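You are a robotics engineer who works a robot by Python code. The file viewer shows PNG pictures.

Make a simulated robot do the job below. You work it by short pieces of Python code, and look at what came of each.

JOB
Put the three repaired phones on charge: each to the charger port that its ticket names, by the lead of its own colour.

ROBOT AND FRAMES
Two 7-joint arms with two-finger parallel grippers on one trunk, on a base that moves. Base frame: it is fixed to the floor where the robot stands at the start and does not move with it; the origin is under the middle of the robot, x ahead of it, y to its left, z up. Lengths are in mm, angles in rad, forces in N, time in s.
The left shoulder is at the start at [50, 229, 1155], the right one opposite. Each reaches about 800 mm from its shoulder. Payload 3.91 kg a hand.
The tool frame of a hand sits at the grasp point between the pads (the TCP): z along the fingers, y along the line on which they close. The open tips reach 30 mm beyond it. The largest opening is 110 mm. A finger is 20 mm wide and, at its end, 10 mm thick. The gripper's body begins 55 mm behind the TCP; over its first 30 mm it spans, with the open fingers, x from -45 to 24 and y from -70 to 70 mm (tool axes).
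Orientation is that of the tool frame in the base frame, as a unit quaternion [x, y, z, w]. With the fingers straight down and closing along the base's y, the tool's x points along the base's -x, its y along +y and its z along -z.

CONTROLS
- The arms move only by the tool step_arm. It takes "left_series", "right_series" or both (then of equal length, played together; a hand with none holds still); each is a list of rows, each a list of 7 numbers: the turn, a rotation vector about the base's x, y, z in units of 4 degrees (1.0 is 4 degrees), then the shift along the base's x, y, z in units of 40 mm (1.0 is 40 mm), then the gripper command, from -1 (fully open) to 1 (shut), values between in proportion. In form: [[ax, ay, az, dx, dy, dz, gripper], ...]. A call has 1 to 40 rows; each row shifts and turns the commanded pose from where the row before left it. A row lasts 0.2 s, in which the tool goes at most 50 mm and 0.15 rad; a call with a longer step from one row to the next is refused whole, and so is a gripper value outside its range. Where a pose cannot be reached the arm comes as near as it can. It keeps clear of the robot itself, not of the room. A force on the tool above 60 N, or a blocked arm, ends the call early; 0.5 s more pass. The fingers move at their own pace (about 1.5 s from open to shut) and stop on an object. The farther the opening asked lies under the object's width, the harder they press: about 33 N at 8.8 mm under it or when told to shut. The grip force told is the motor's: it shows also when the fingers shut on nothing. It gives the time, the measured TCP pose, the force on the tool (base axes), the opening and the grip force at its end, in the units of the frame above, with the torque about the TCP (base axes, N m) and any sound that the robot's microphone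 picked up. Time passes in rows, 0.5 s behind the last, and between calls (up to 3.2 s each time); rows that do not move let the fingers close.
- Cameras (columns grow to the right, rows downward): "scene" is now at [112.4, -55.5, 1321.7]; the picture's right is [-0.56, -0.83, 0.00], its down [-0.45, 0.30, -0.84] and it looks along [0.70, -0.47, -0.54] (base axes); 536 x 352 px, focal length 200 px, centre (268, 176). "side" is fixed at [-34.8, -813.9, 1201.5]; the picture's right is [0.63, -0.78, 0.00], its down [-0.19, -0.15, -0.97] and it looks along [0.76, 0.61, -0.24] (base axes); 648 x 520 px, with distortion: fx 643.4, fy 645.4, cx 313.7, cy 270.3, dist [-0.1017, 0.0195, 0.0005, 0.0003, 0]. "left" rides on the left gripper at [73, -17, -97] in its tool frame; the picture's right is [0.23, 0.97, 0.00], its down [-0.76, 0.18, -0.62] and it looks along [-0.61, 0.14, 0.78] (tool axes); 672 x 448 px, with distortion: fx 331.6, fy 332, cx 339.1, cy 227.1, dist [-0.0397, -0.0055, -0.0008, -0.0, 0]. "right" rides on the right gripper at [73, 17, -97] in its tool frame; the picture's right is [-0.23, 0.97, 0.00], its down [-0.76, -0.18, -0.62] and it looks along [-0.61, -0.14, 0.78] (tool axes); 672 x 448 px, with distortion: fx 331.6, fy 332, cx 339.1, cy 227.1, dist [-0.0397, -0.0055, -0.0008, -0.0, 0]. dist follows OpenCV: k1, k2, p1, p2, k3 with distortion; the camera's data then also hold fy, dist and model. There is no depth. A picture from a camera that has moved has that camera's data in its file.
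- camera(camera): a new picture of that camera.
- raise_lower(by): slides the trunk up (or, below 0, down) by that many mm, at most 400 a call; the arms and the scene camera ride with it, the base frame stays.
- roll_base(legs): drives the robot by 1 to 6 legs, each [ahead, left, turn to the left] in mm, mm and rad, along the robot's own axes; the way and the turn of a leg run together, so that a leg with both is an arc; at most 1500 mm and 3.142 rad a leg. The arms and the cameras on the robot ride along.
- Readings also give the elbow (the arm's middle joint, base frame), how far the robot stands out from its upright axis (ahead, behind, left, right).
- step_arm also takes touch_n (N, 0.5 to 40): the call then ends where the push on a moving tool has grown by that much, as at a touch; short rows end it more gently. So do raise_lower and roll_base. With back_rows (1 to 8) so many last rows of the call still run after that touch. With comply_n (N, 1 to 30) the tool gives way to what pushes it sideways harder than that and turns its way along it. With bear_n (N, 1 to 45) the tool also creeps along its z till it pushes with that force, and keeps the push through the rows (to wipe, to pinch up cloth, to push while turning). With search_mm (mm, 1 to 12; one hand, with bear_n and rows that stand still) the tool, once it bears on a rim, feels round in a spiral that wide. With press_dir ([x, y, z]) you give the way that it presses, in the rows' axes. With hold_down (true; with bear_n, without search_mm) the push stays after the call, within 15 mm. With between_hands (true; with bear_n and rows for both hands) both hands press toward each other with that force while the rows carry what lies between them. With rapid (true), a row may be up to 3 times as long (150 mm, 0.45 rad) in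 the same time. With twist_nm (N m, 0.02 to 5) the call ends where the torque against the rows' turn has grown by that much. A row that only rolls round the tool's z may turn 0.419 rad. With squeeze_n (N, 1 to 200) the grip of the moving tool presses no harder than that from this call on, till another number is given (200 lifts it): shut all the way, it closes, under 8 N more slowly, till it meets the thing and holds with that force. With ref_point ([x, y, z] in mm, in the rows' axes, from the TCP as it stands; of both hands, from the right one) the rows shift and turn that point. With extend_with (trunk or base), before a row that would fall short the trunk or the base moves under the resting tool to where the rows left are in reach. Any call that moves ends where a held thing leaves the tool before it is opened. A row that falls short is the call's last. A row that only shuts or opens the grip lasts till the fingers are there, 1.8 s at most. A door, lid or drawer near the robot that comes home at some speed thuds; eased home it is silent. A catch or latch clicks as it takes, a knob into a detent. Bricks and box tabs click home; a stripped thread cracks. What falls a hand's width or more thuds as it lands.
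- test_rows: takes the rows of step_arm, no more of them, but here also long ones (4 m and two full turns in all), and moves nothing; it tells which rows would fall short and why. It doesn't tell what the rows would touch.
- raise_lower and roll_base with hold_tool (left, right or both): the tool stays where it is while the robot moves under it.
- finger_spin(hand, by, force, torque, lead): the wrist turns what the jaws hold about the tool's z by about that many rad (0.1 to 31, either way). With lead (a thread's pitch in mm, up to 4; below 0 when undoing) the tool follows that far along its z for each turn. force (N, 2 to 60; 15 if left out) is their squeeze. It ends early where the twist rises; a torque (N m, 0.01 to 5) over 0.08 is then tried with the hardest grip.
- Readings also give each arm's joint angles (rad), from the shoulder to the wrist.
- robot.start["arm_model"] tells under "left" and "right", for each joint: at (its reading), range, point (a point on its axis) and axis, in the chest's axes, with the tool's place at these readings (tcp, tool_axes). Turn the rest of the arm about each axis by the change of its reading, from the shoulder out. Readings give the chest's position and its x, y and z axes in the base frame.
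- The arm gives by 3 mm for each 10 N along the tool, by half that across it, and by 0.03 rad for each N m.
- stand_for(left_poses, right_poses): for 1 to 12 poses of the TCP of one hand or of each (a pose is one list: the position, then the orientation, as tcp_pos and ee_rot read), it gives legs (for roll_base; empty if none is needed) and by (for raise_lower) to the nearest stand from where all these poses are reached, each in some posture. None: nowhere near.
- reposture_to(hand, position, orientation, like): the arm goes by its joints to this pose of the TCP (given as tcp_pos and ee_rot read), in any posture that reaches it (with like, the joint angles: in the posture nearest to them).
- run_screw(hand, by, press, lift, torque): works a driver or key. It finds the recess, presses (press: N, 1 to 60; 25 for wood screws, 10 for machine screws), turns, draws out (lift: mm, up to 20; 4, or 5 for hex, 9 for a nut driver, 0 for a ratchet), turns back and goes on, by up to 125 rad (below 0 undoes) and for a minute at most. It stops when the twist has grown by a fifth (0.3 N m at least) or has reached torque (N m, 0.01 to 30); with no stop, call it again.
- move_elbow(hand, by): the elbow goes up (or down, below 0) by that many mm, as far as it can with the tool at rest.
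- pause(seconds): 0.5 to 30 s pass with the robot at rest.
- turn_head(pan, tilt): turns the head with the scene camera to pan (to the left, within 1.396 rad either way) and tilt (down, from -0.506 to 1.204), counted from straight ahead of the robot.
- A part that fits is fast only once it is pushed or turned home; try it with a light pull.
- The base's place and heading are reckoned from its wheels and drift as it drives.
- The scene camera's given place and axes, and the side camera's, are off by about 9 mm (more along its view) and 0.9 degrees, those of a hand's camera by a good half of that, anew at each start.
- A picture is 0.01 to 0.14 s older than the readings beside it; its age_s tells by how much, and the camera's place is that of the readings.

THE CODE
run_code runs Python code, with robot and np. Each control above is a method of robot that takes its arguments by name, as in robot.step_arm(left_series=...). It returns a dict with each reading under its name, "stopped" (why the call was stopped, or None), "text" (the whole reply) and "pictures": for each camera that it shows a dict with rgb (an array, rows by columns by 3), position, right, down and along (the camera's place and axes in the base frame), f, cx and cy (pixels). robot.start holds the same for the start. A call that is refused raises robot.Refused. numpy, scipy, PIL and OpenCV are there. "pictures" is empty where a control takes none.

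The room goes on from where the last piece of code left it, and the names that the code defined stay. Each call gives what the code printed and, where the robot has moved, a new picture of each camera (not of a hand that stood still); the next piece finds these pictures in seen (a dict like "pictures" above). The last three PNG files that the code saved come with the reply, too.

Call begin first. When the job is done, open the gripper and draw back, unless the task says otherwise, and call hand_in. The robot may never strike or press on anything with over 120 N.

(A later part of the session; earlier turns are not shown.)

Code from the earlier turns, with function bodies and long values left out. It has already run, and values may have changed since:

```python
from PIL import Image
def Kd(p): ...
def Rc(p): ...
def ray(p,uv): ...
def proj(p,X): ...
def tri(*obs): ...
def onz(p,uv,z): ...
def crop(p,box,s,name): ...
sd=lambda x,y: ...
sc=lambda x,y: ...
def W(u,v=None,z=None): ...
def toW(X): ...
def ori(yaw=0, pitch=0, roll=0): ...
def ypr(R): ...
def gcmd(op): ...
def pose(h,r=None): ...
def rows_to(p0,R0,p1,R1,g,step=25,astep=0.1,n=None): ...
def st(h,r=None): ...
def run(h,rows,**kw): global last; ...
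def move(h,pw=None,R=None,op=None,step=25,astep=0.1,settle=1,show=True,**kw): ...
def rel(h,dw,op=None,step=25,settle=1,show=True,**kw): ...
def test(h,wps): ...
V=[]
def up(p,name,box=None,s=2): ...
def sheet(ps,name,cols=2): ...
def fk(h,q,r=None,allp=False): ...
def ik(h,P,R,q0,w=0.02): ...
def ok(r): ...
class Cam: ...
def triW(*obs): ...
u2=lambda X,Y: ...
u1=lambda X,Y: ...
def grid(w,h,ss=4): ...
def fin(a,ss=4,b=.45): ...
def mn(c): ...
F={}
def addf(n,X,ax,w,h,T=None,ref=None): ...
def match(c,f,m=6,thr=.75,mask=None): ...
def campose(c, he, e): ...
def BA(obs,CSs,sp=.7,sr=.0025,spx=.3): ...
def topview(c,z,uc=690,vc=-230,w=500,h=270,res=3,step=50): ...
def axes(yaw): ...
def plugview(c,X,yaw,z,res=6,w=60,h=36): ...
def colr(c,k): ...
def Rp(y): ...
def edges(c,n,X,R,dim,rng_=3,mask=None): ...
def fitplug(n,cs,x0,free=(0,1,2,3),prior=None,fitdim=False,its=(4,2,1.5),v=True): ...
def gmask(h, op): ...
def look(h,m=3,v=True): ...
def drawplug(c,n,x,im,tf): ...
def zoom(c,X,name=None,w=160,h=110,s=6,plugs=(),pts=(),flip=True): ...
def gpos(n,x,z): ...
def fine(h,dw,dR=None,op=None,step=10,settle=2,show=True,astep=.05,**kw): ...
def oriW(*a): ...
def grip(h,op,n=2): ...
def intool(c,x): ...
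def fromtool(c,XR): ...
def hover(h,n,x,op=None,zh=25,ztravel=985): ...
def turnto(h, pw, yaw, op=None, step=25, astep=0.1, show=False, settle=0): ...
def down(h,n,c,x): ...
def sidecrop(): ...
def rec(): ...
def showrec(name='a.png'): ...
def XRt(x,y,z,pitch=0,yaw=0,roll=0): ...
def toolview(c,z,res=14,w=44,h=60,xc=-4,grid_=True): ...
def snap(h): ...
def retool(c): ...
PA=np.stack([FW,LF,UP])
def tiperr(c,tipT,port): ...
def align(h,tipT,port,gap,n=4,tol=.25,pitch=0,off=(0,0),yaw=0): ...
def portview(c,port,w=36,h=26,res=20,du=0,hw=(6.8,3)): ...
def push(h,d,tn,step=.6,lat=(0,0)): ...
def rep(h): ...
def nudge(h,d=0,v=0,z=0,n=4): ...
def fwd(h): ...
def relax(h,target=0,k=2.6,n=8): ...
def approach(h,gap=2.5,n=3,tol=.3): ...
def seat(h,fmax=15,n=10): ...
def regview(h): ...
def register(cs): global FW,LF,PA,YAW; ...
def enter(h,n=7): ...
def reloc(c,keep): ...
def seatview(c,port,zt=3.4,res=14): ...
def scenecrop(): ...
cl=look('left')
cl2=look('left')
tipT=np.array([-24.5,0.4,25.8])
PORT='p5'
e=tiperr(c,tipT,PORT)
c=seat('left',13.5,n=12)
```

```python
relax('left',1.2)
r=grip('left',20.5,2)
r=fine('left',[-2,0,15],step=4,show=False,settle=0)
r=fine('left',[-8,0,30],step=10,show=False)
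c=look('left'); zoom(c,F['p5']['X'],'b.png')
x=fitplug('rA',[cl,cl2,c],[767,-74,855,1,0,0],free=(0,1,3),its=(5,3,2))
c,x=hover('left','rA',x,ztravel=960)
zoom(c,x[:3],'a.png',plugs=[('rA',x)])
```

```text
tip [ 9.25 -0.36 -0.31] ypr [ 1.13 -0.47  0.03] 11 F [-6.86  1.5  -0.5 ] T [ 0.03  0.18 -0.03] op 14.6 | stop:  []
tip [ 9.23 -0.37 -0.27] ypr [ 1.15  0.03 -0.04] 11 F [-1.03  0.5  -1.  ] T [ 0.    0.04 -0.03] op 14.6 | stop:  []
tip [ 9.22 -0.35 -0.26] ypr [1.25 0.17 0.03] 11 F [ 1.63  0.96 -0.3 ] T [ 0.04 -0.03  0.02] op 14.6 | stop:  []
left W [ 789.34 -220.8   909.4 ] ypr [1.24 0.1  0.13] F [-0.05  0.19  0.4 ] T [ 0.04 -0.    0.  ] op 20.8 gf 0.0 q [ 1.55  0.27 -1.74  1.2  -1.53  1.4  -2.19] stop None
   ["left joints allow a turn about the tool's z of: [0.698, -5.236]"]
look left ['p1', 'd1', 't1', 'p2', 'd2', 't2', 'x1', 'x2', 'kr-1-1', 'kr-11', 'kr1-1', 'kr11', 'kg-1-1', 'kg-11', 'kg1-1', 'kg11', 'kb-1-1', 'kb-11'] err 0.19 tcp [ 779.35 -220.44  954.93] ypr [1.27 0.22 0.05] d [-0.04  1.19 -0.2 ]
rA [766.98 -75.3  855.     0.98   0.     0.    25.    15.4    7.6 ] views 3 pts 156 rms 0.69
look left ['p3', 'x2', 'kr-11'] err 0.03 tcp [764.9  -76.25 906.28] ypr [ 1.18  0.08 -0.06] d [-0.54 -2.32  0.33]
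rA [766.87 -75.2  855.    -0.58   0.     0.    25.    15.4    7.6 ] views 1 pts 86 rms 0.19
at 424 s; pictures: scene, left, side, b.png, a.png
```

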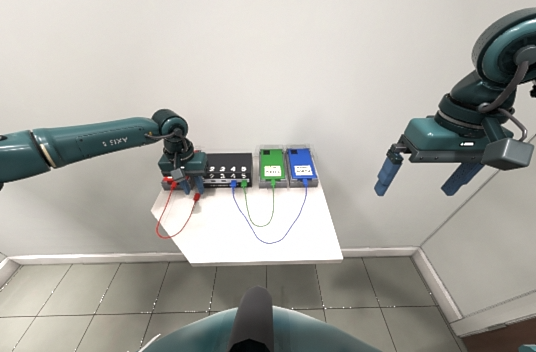

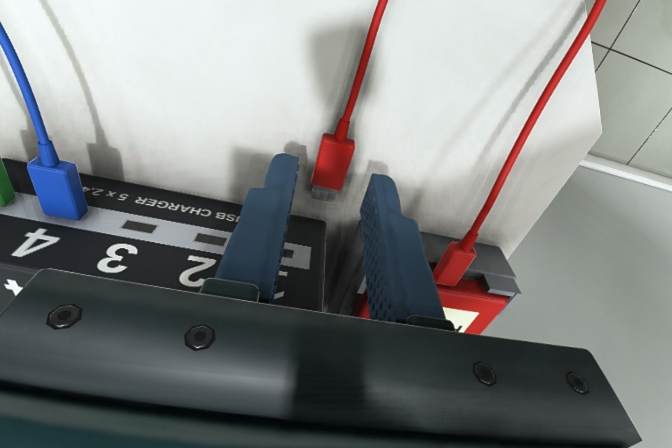

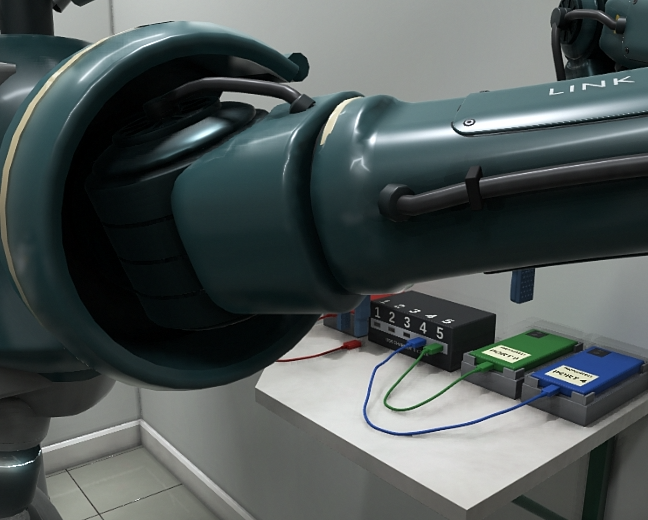

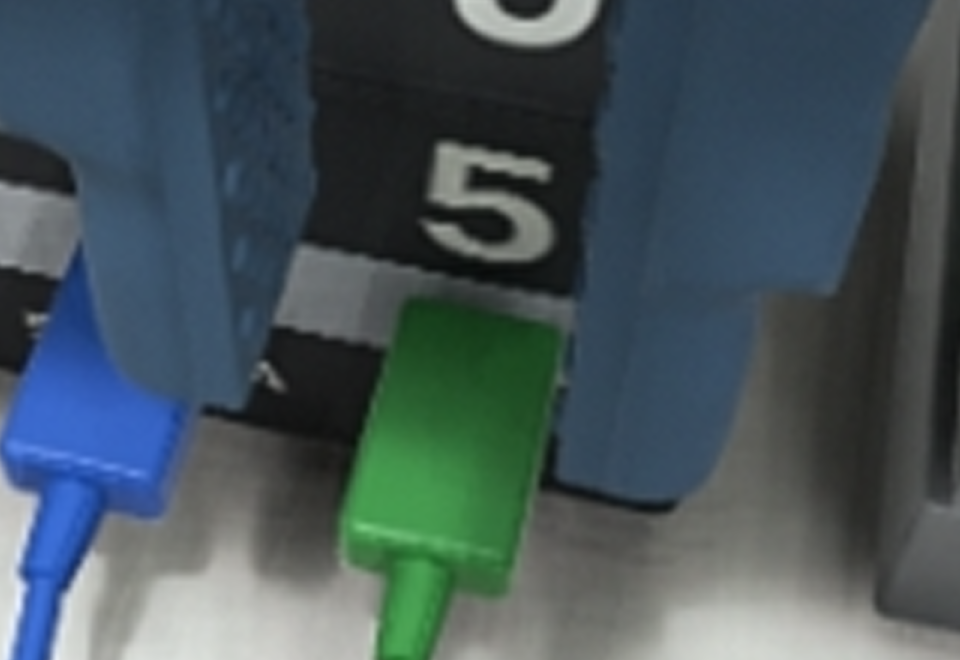

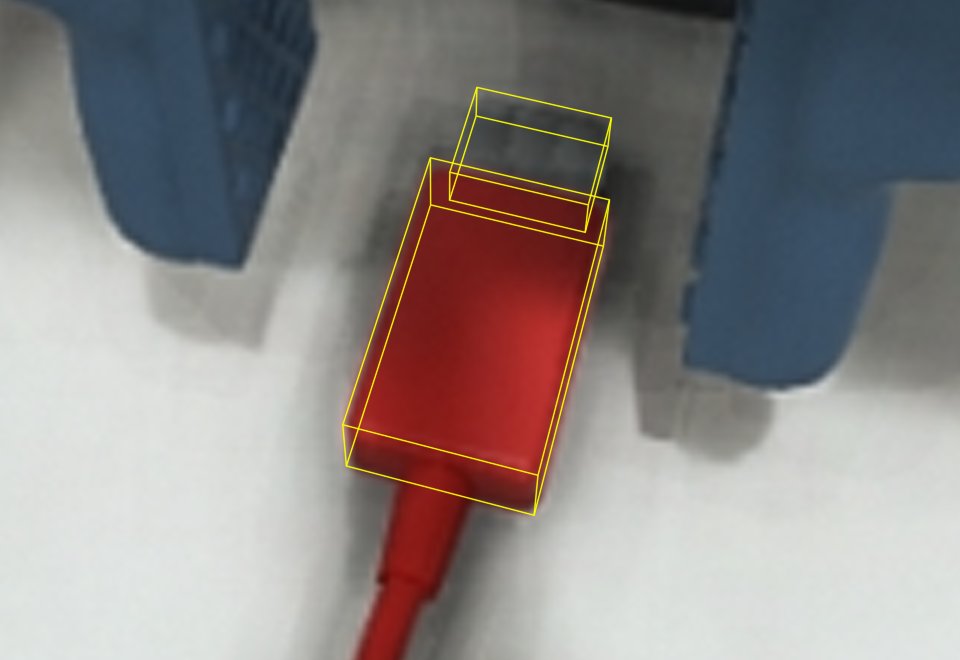

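```python
c0,x0=down('left','rA',c,x)
r=grip('left',0,3)
r=fine('left',[-6,0,30])
c2=look('left')
r=fine('left',[4,-48,0],step=8)
c=look('left')
Image.fromarray(np.hstack([toolview(c0,22),toolview(c2,22),toolview(c,22)])).save('a.png')
```

```text
left W [764.05 -75.56 879.8 ] ypr [-0.49 -0.    0.  ] F [-0.31  0.03 -0.1 ] T [-0.01 -0.02  0.  ] op 30.0 gf 0.2 q [ 1.53  0.68 -1.78  1.47 -1.58  1.33 -2.35] stop stopped in row 10 (left hand): the force on the tool changed by as much as was asked; the commanded pose now lies on the row's line, as far along as the tool got
   ["left joints allow a turn about the tool's z of: [0.524, -5.236]", "stopped in row 10 (left hand): the force on the tool changed by as much as was asked; the commanded pose now lies on the row's line, as far along as the tool got"]
look left ['x2', 'x3'] err 0.09 tcp [762.95 -75.31 881.05] ypr [-0.47  0.11  0.06] d [ 0.23 -0.08 -0.04]
rA [766.8  -75.23 855.    -1.09   0.     0.    25.    15.4    7.6 ] views 1 pts 96 rms 0.43
in tool [-3.8   0.08 26.06]
left W [764.07 -75.65 879.9 ] ypr [-0.49 -0.    0.  ] F [-0.14  0.17 -1.1 ] T [ 0.04 -0.02  0.03] op 14.7 gf 33.2 q [ 1.53  0.68 -1.78  1.47 -1.58  1.33 -2.35] stop None
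   ["left joints allow a turn about the tool's z of: [0.524, -5.236]"]
left W [758.06 -75.41 910.3 ] ypr [-0.49 -0.    0.  ] F [0.2  0.46 0.5 ] T [ 0.02  0.   -0.01] op 14.7 gf 33.0 q [ 1.58  0.7  -1.76  1.52 -1.55  1.39 -2.33] stop None
   ["left joints allow a turn about the tool's z of: [0.524, -5.236]"]
look left ['p3', 'x2', 'kr-11'] err 0.04 tcp [757.5  -75.47 911.1 ] ypr [-0.51  0.16 -0.02] d [-0.42 -0.3   0.78]
left W [ 760.62 -123.58  909.4 ] ypr [-0.49 -0.    0.  ] F [0.49 0.53 0.3 ] T [0.01 0.03 0.01] op 14.7 gf 33.5 q [ 1.57  0.58 -1.75  1.49 -1.56  1.4  -2.25] stop None
   ["left joints allow a turn about the tool's z of: [0.698, -5.236]"]
look left ['kr-11', 'kr11'] err 0.06 tcp [ 761.26 -123.58  910.56] ypr [-0.61  0.12 -0.01] d [-0.5   0.17 -0.04]
at 432 s; pictures: scene, left, side, a.png
```

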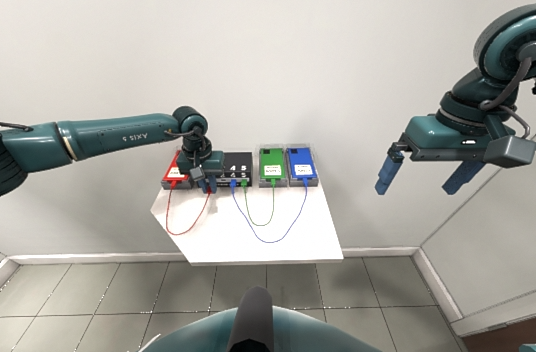

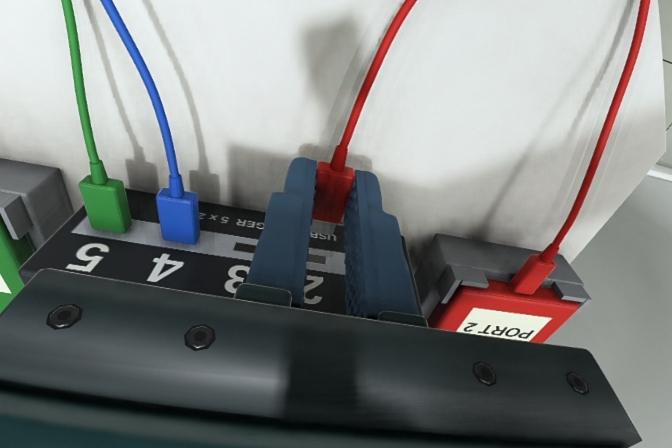

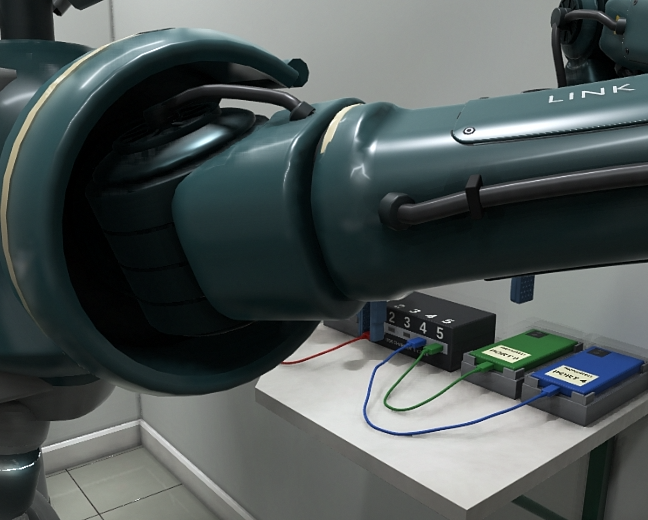

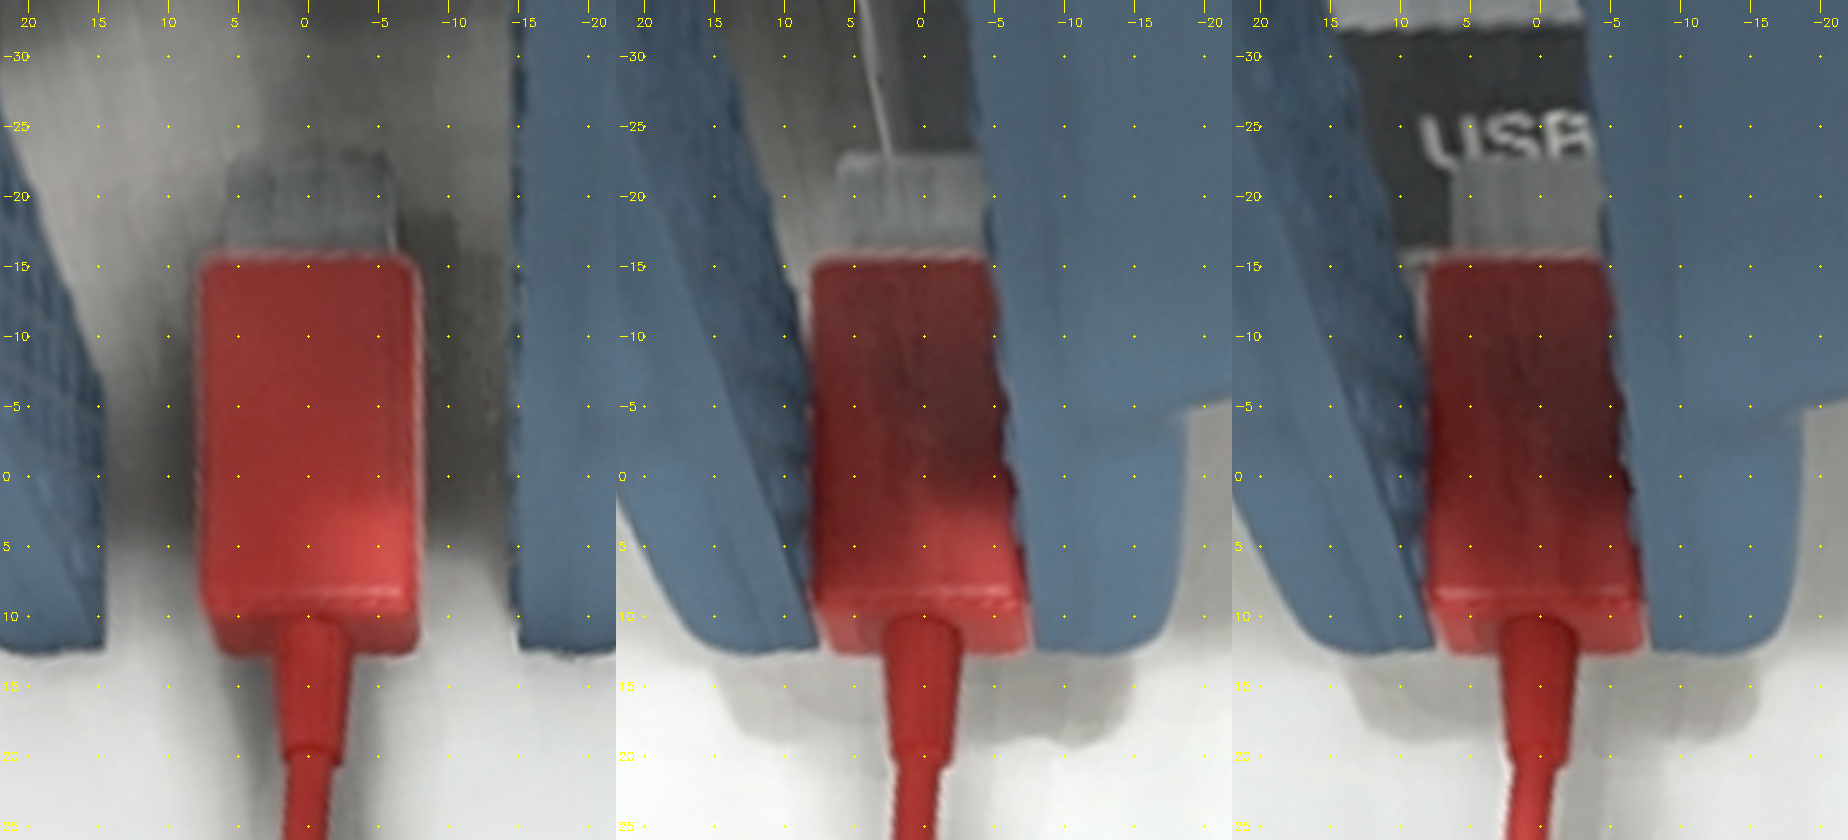

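```python
tipT=np.array([-24.8,0.7,25.6]); PORT='p2'
c=approach('left',gap=2.0,n=2,tol=.4); print([o[0] for o in c.ob])
Image.fromarray(np.hstack([portview(c,PORT),toolview(c,22)[:520]])).save('b.png')
```

```text
tip [-4.97 -0.07  0.15] ypr [ 0.88 -0.06 -0.03] 4 F [-0.62 -0.44  0.2 ] T [ 0.02 -0.03  0.  ] op 14.7 | stop:  []
tip [-4.03 -0.05  0.07] ypr [ 0.89  0.02 -0.03] 4 F [-0.13  0.59  0.1 ] T [-0.    0.02  0.01] op 14.7 | stop:  []
tip [-1.94  0.01 -0.06] ypr [ 0.92  0.04 -0.05] 4 F [0.31 0.47 0.9 ] T [-0.03  0.    0.01] op 14.7 | stop:  []
['d4', 'd5', 'kr-11', 'kr11']
at 435 s; pictures: scene, left, side, b.png
```

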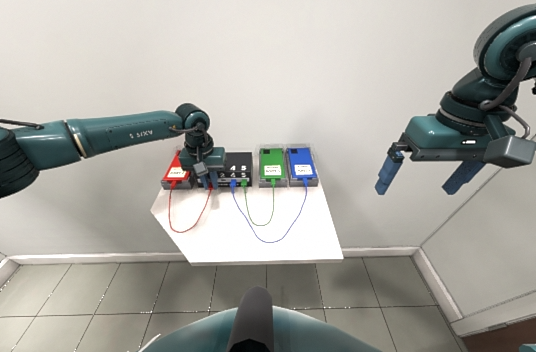

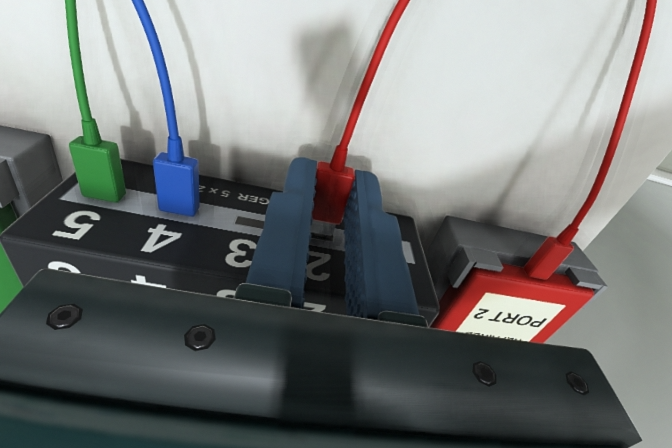

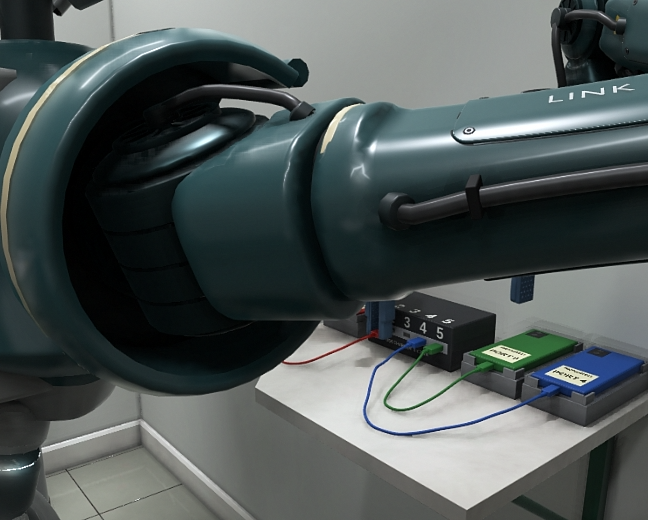

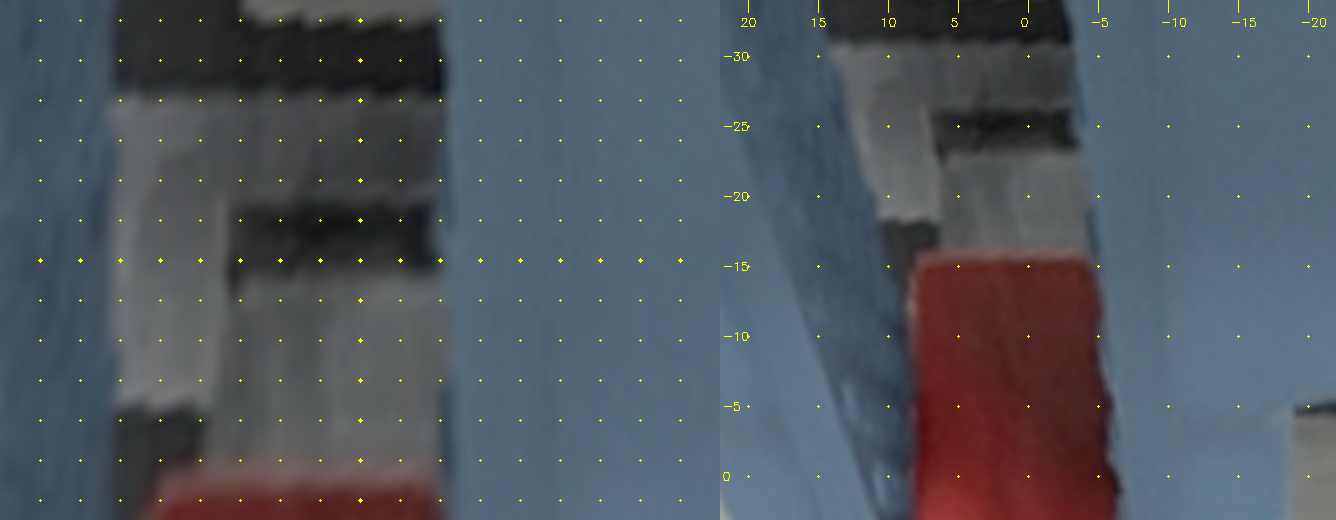

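```python
c=enter('left',8)
if tiperr(c,tipT,PORT)[0]>1.8: c=seat('left',13.5,n=12)
```

```text
tip [-0.03 -0.15  0.07] ypr [0.97 0.08 0.02] 4 F [-1.12  0.48  0.3 ] T [-0.02  0.01  0.  ] op 14.7 | stop:  []
tip [-0.03 -0.14  0.08] ypr [0.95 0.09 0.02] 4 F [-0.43  1.03  0.8 ] T [0.01 0.02 0.  ] op 14.7 | stop:  []
tip [ 0.92 -0.04  0.17] ypr [ 0.92 -0.12  0.  ] 4 F [-2.55 -0.03 -0.4 ] T [-0.01  0.04 -0.04] op 14.7 | stop:  []
tip [ 2.16 -0.05  0.15] ypr [ 0.89 -0.23  0.03] 4 F [-3.15  0.86  0.2 ] T [-0.03  0.09  0.01] op 14.7 | stop:  []
tip [ 2.44 -0.07  0.15] ypr [ 0.88 -0.31  0.04] 4 F [-5.56  0.65 -0.3 ] T [ 0.05  0.12 -0.02] op 14.7 | stop:  []
tip [ 3.33 -0.03  0.16] ypr [ 0.89 -0.29  0.06] 4 F [-7.19  0.61  0.3 ] T [ 0.    0.12 -0.01] op 14.7 | stop:  []
tip [ 3.95 -0.06  0.15] ypr [ 0.9  -0.31  0.08] 4 F [-8.32  1.6   1.8 ] T [0.03 0.16 0.02] op 14.7 | stop:  []
tip [ 4.35 -0.05  0.17] ypr [ 0.86 -0.6   0.1 ] 4 F [-9.18  1.31  1.6 ] T [0.03 0.22 0.01] op 14.7 | stop:  []
tip [ 6.35 -0.06  0.15] ypr [ 0.86 -0.58  0.08] 4 F [-8.18  1.42  1.6 ] T [0.01 0.22 0.  ] op 14.7 | stop:  []
tip [ 7.46 -0.04  0.14] ypr [ 0.87 -0.5   0.04] 4 F [-8.39  0.97  0.6 ] T [0.02 0.2  0.01] op 14.7 | stop:  ['heard: snap']
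tip [ 8.57 -0.06  0.12] ypr [ 0.91 -0.43  0.07] 4 F [-8.09  1.03  0.3 ] T [-0.01  0.19  0.04] op 14.7 | stop:  []
tip [ 8.92 -0.08  0.09] ypr [ 0.87 -0.65  0.09] 4 F [-9.99  0.83  1.8 ] T [0.01 0.27 0.02] op 14.7 | stop:  []
tip [ 8.96 -0.04  0.07] ypr [ 0.82 -0.87  0.1 ] 4 F [-14.7    2.28   3.6 ] T [0.04 0.32 0.02] op 14.7 | stop:  []
at 452 s; pictures: scene, left, side, a.png
```

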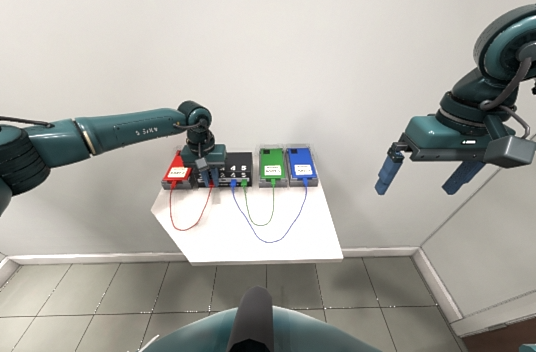

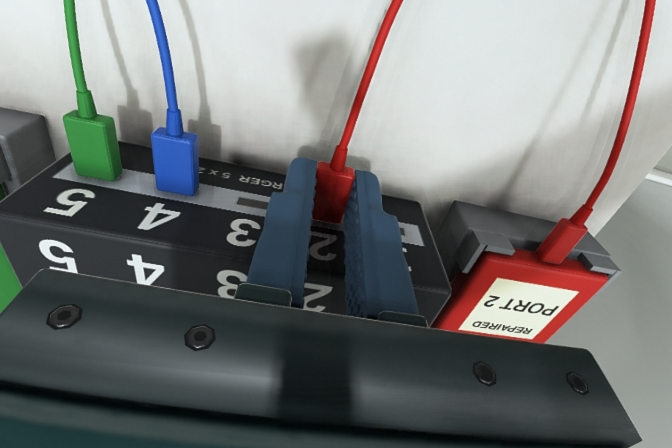

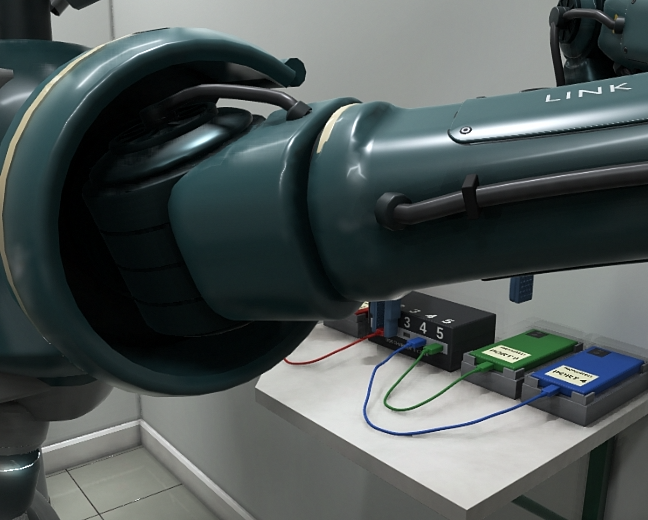

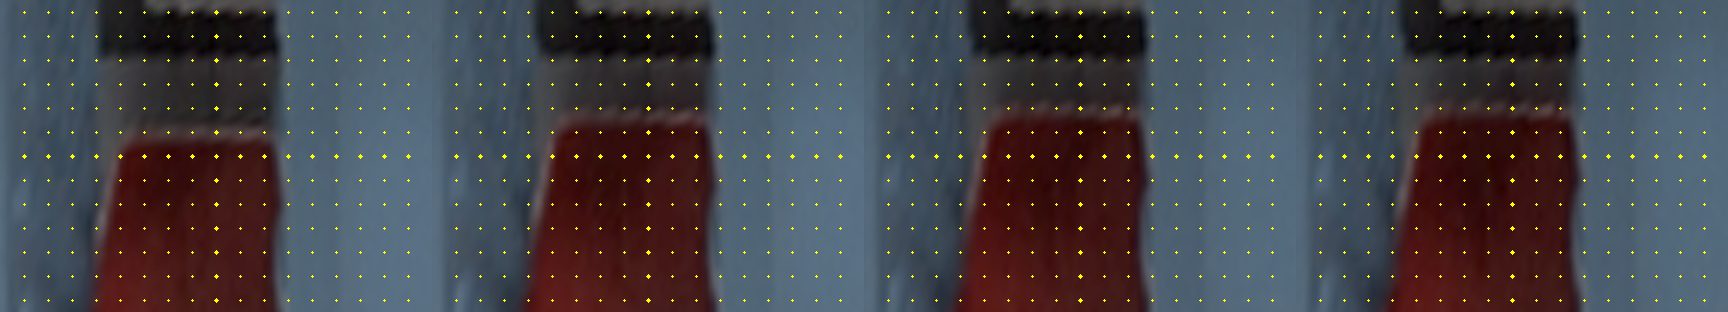

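```python
relax('left',1.2)
r=grip('left',24,2)
r=fine('left',[-2,0,15],step=4,show=False,settle=0)
r=fine('left',[-8,0,50],step=10,show=False)
IN=[]
r=move('left',[780,-60,985],ori(0,0),op=110,show=False)
for v in (-45,-190,-330):
    test('left',[([835,v,975],ori(0,0))])
    r=move('left',[835,v,975],ori(0,0),settle=2,show=False); IN.append(look('left'))
    if not ok(r): st('left'); break
Image.fromarray(np.hstack([seatview(IN[0],'red',res=10),seatview(IN[0],'p2',3.8,res=10),seatview(IN[1],'p4',3.8,res=10),seatview(IN[1],'p5',3.8,res=10),seatview(IN[2],'green',res=10),seatview(IN[2],'blue',res=10)])).save('a.png')
sheet(V[-3:],'b.png')
```

```text
tip [ 8.94 -0.05  0.15] ypr [ 0.89 -0.38  0.03] 4 F [-5.16  0.23 -0.4 ] T [ 0.07  0.13 -0.01] op 14.7 | stop:  []
tip [ 8.98 -0.07  0.15] ypr [ 0.92  0.07 -0.01] 4 F [-0.22  0.57 -0.5 ] T [0.02 0.02 0.  ] op 14.7 | stop:  []
tip [ 8.96 -0.08  0.16] ypr [ 0.92  0.19 -0.03] 4 F [ 3.02  0.24 -0.4 ] T [-0.04 -0.05 -0.02] op 14.7 | stop:  []
tip [ 8.91 -0.04  0.18] ypr [1.01 0.07 0.08] 4 F [0.53 2.77 0.9 ] T [0.06 0.02 0.03] op 14.7 | stop:  []
left W [ 788.13 -124.48  909.6 ] ypr [ 1.   -0.08 -0.35] F [-0.14  0.17 -0.8 ] T [ 0.01 -0.02 -0.03] op 23.9 gf 0.0 q [ 1.56  0.52 -1.73  1.34 -1.54  1.4  -2.31] stop None
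   ["left joints allow a turn about the tool's z of: [0.698, -5.236]"]
every row is in reach
look left ['t1', 't2', 't3', 'kr-1-1', 'kr-11', 'kr1-1', 'kr11'] err 0.12 tcp [833.8  -44.96 973.83] ypr [-0.22 -0.24 -0.13] d [-1.52  0.29  0.21]
every row is in reach
look left ['t1', 't2', 't3', 't4', 't5', 'kr-1-1', 'kr-11', 'kr1-1', 'kr11', 'kg-11', 'kg1-1', 'kg11'] err 0.13 tcp [ 834.59 -191.78  975.31] ypr [-0.05  0.54 -0.08] d [-0.08  0.11  0.98]
every row is in reach
look left ['t3', 't4', 't5', 'kg-1-1', 'kg-11', 'kg1-1', 'kg11', 'kb-1-1', 'kb-11', 'kb11'] err 0.18 tcp [ 834.76 -329.74  974.68] ypr [ 0.02 -0.15 -0.08] d [ 0.09  0.85 -0.03]
at 467 s; pictures: scene, left, side, a.png, b.png
```

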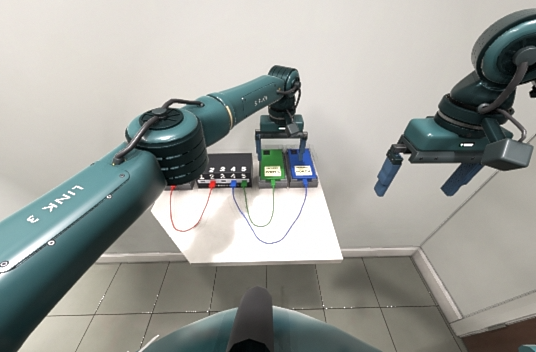

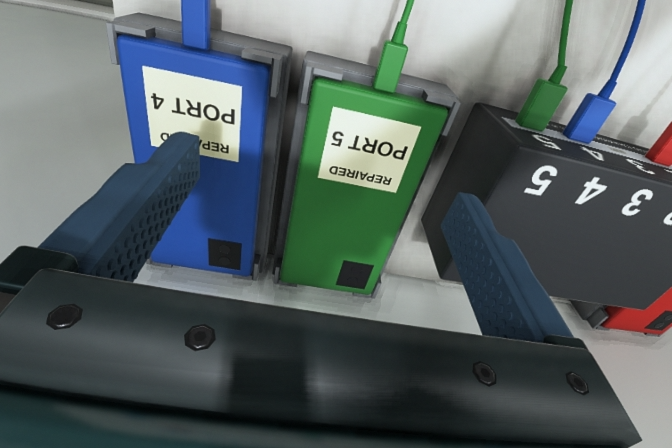

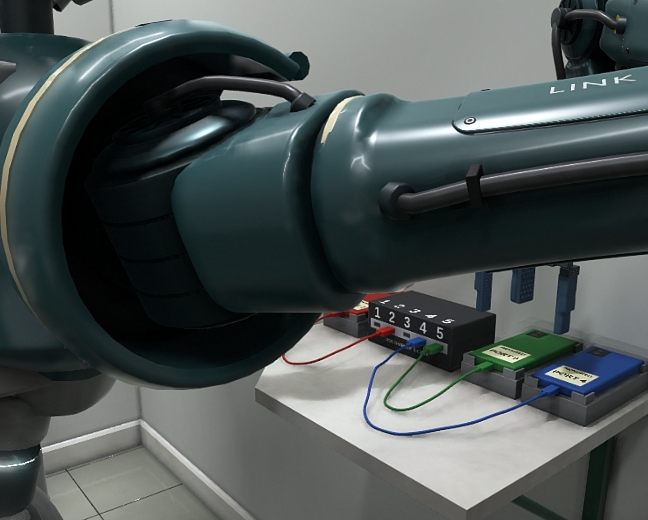

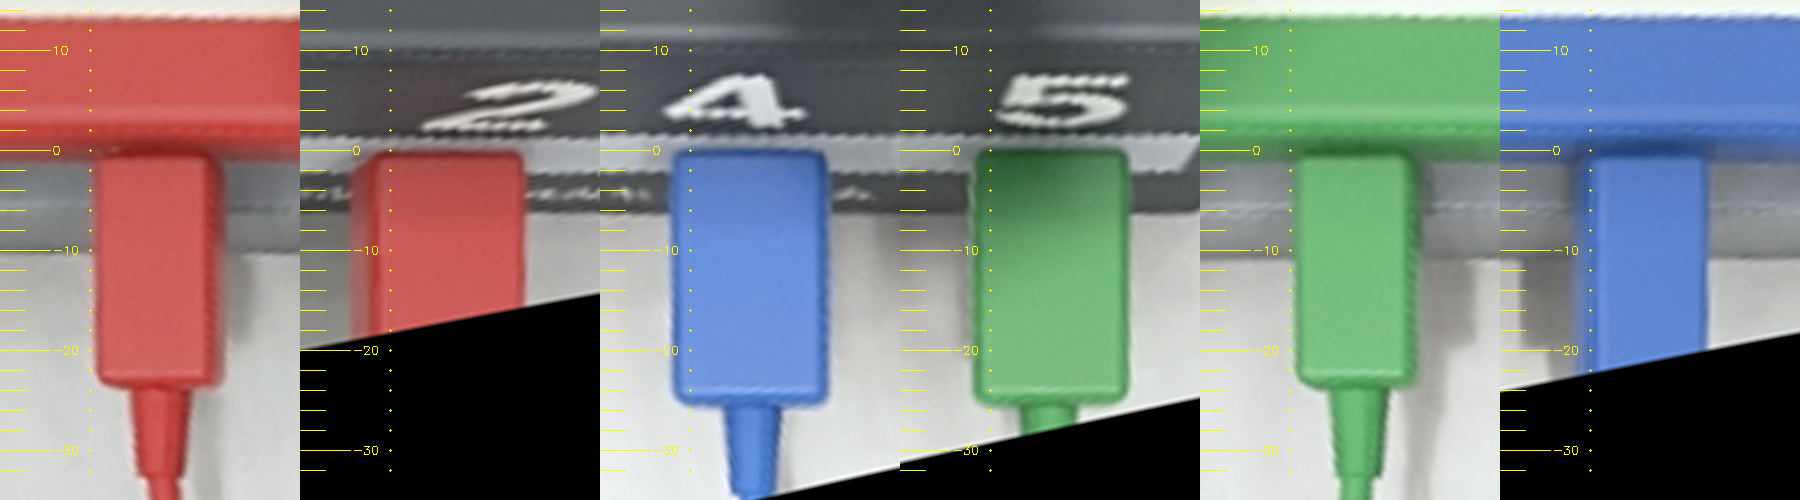

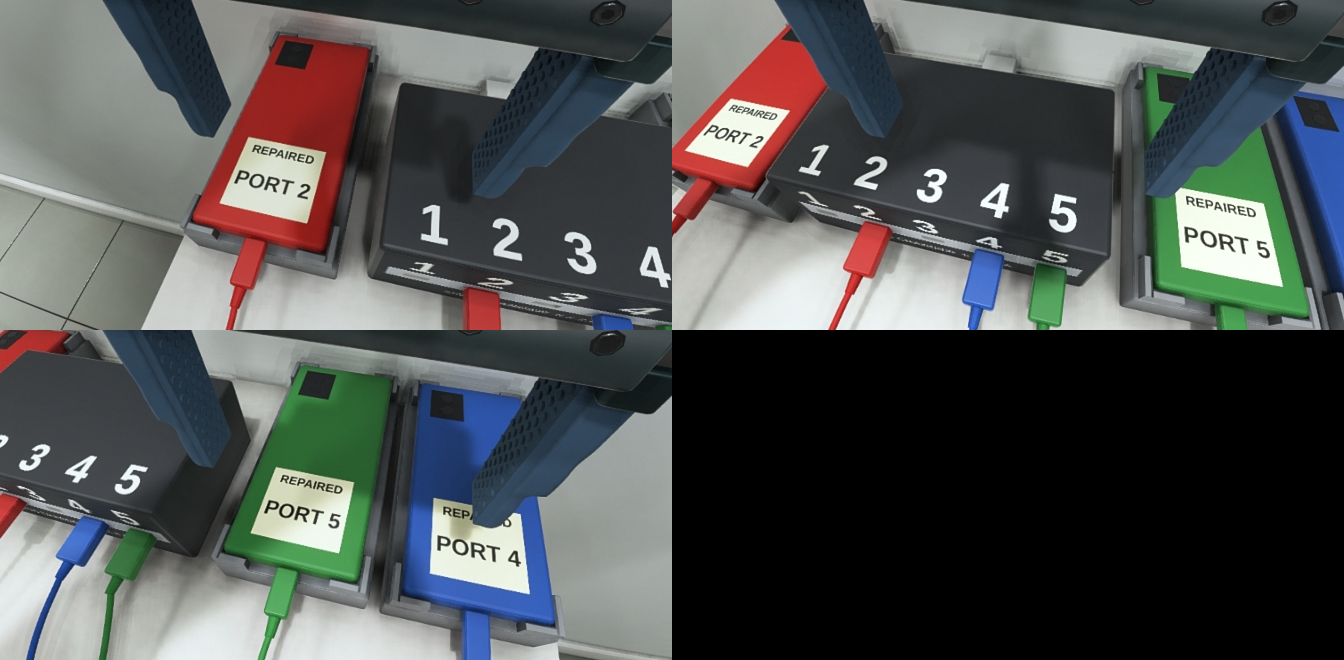

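```python
r=move('left',[720,-250,1060],ori(0,0),settle=0,show=False)
r=move('left',[640,-200,1100],ori(0,0),settle=2,show=False)
last=robot.pause(seconds=5); print([l for l in last['text'].split('\n') if 'heard' in l])
c=look('left'); up(c.p,'a.png',(0,0,672,330))
r=move('left',[580,-20,1130],ori(0,0),settle=2); st('right')
p=robot.camera(camera='scene')['pictures']['scene']; crop(p,(140,130,360,280),5,'b.png')
```

```text
[]
look left ['p1', 'd1', 't1', 'd2', 't2', 'p3', 'd3', 't3', 'd4', 't4', 'd5', 't5', 'kr1-1', 'kr11', 'kg-1-1', 'kg-11', 'kg1-1'] err 0.08 tcp [ 640.81 -200.27 1100.32] ypr [ 0.   -0.07 -0.08] d [-0.88 -0.22 -0.31]
left W [ 578.69  -19.09 1129.6 ] ypr [-0.03  0.01 -0.11] F [0.1  0.02 0.8 ] T [0.   0.03 0.  ] op 110.2 gf 0.1 q [ 1.95  1.16 -1.42  2.13 -1.16  1.9  -2.09] stop None
   ["left joints allow a turn about the tool's z of: [0.873, -5.236]"]
right W [ 600.07 -551.44 1080.1 ] ypr [-0.03 -0.04  0.34] F [-0.07 -0.12 -0.5 ] T [ 0.03  0.01 -0.02] op 110.1 gf 0.1 q [ 1.94  1.15 -1.59  2.14 -1.26  1.75 -2.12] stop None
   ["left joints allow a turn about the tool's z of: [0.873, -5.236]"]
at 478 s; pictures: scene, left, side, a.png, b.png
```

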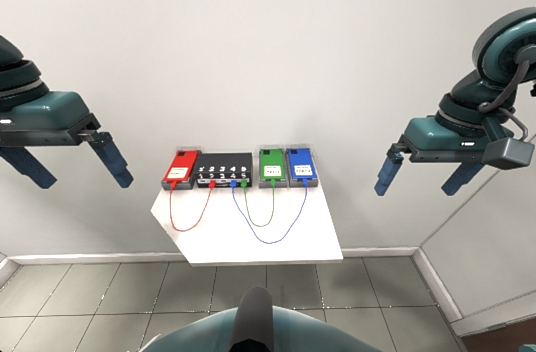

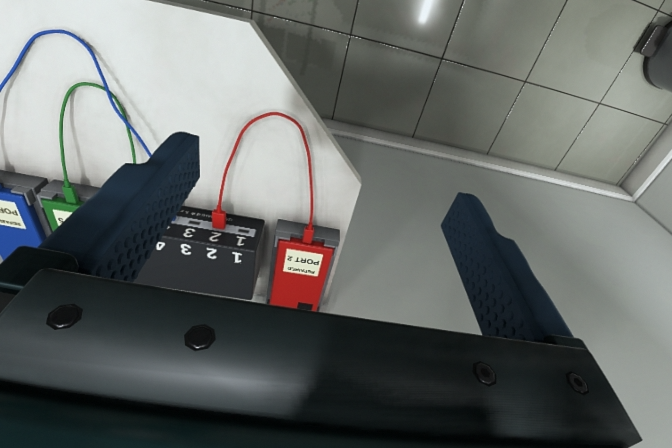

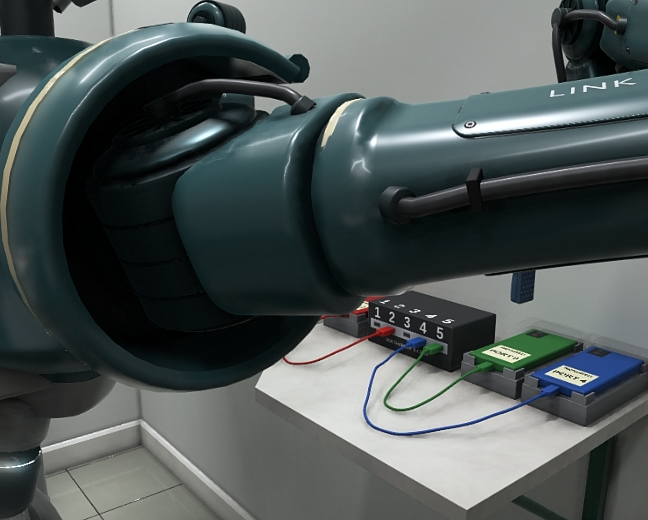

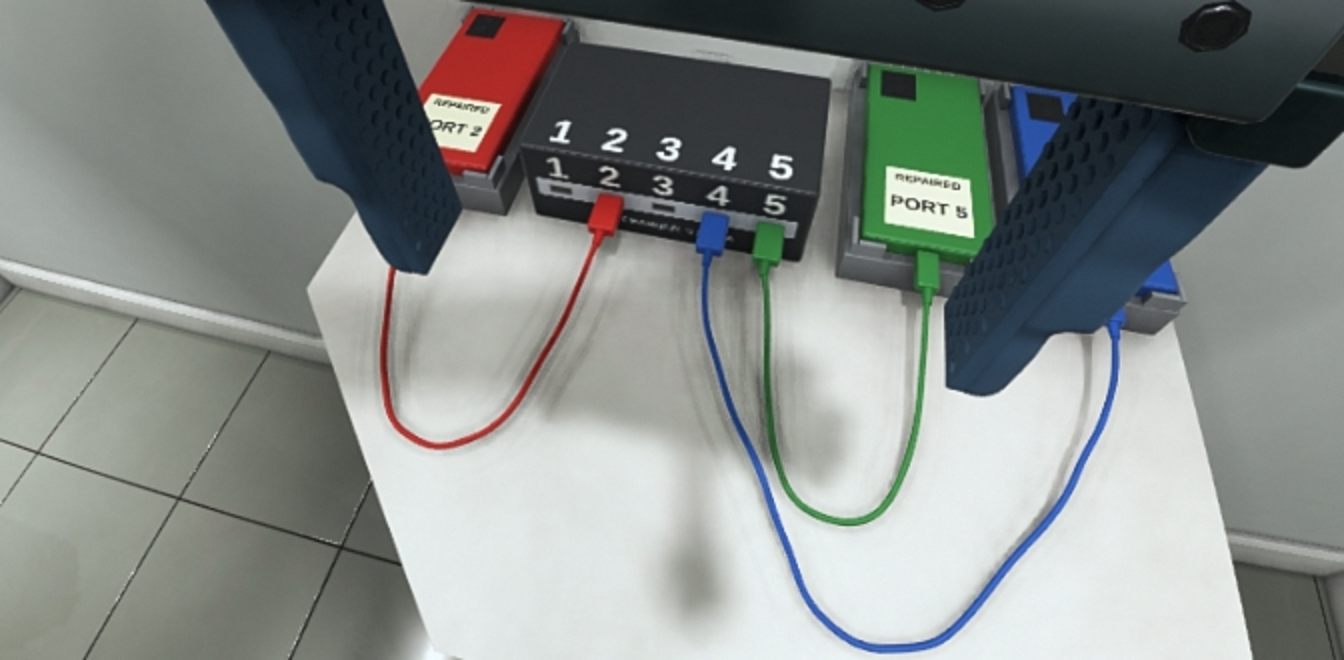

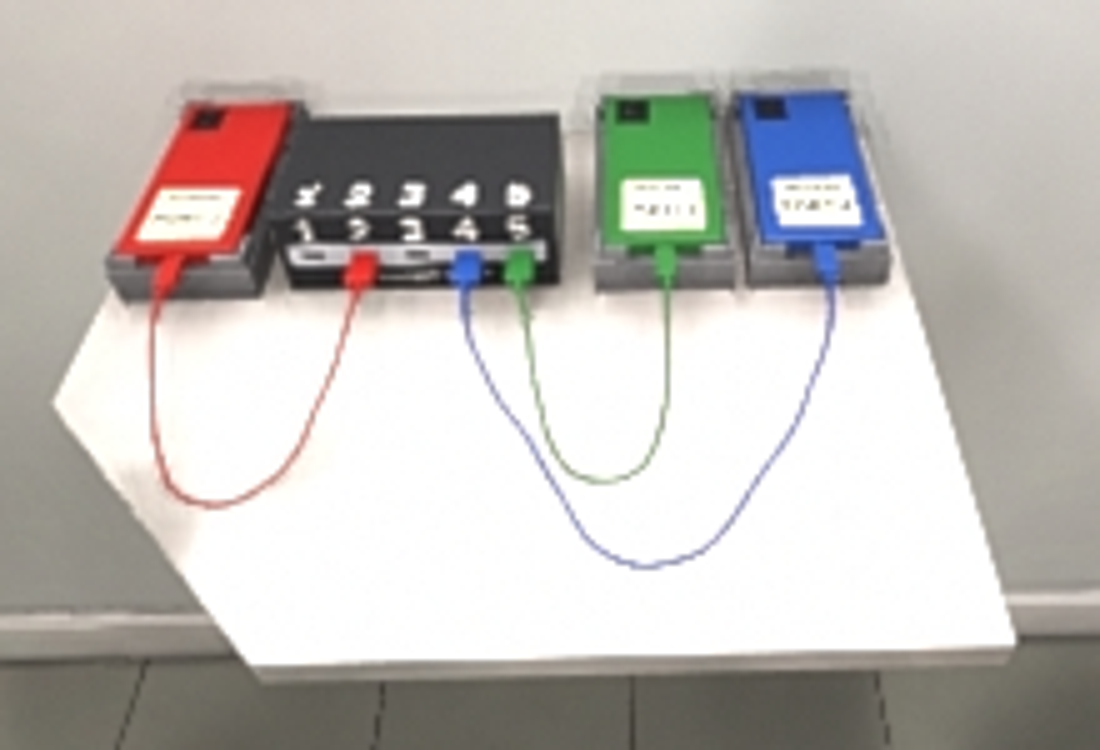

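Request:
hand_in()

```text
Handed in.
```

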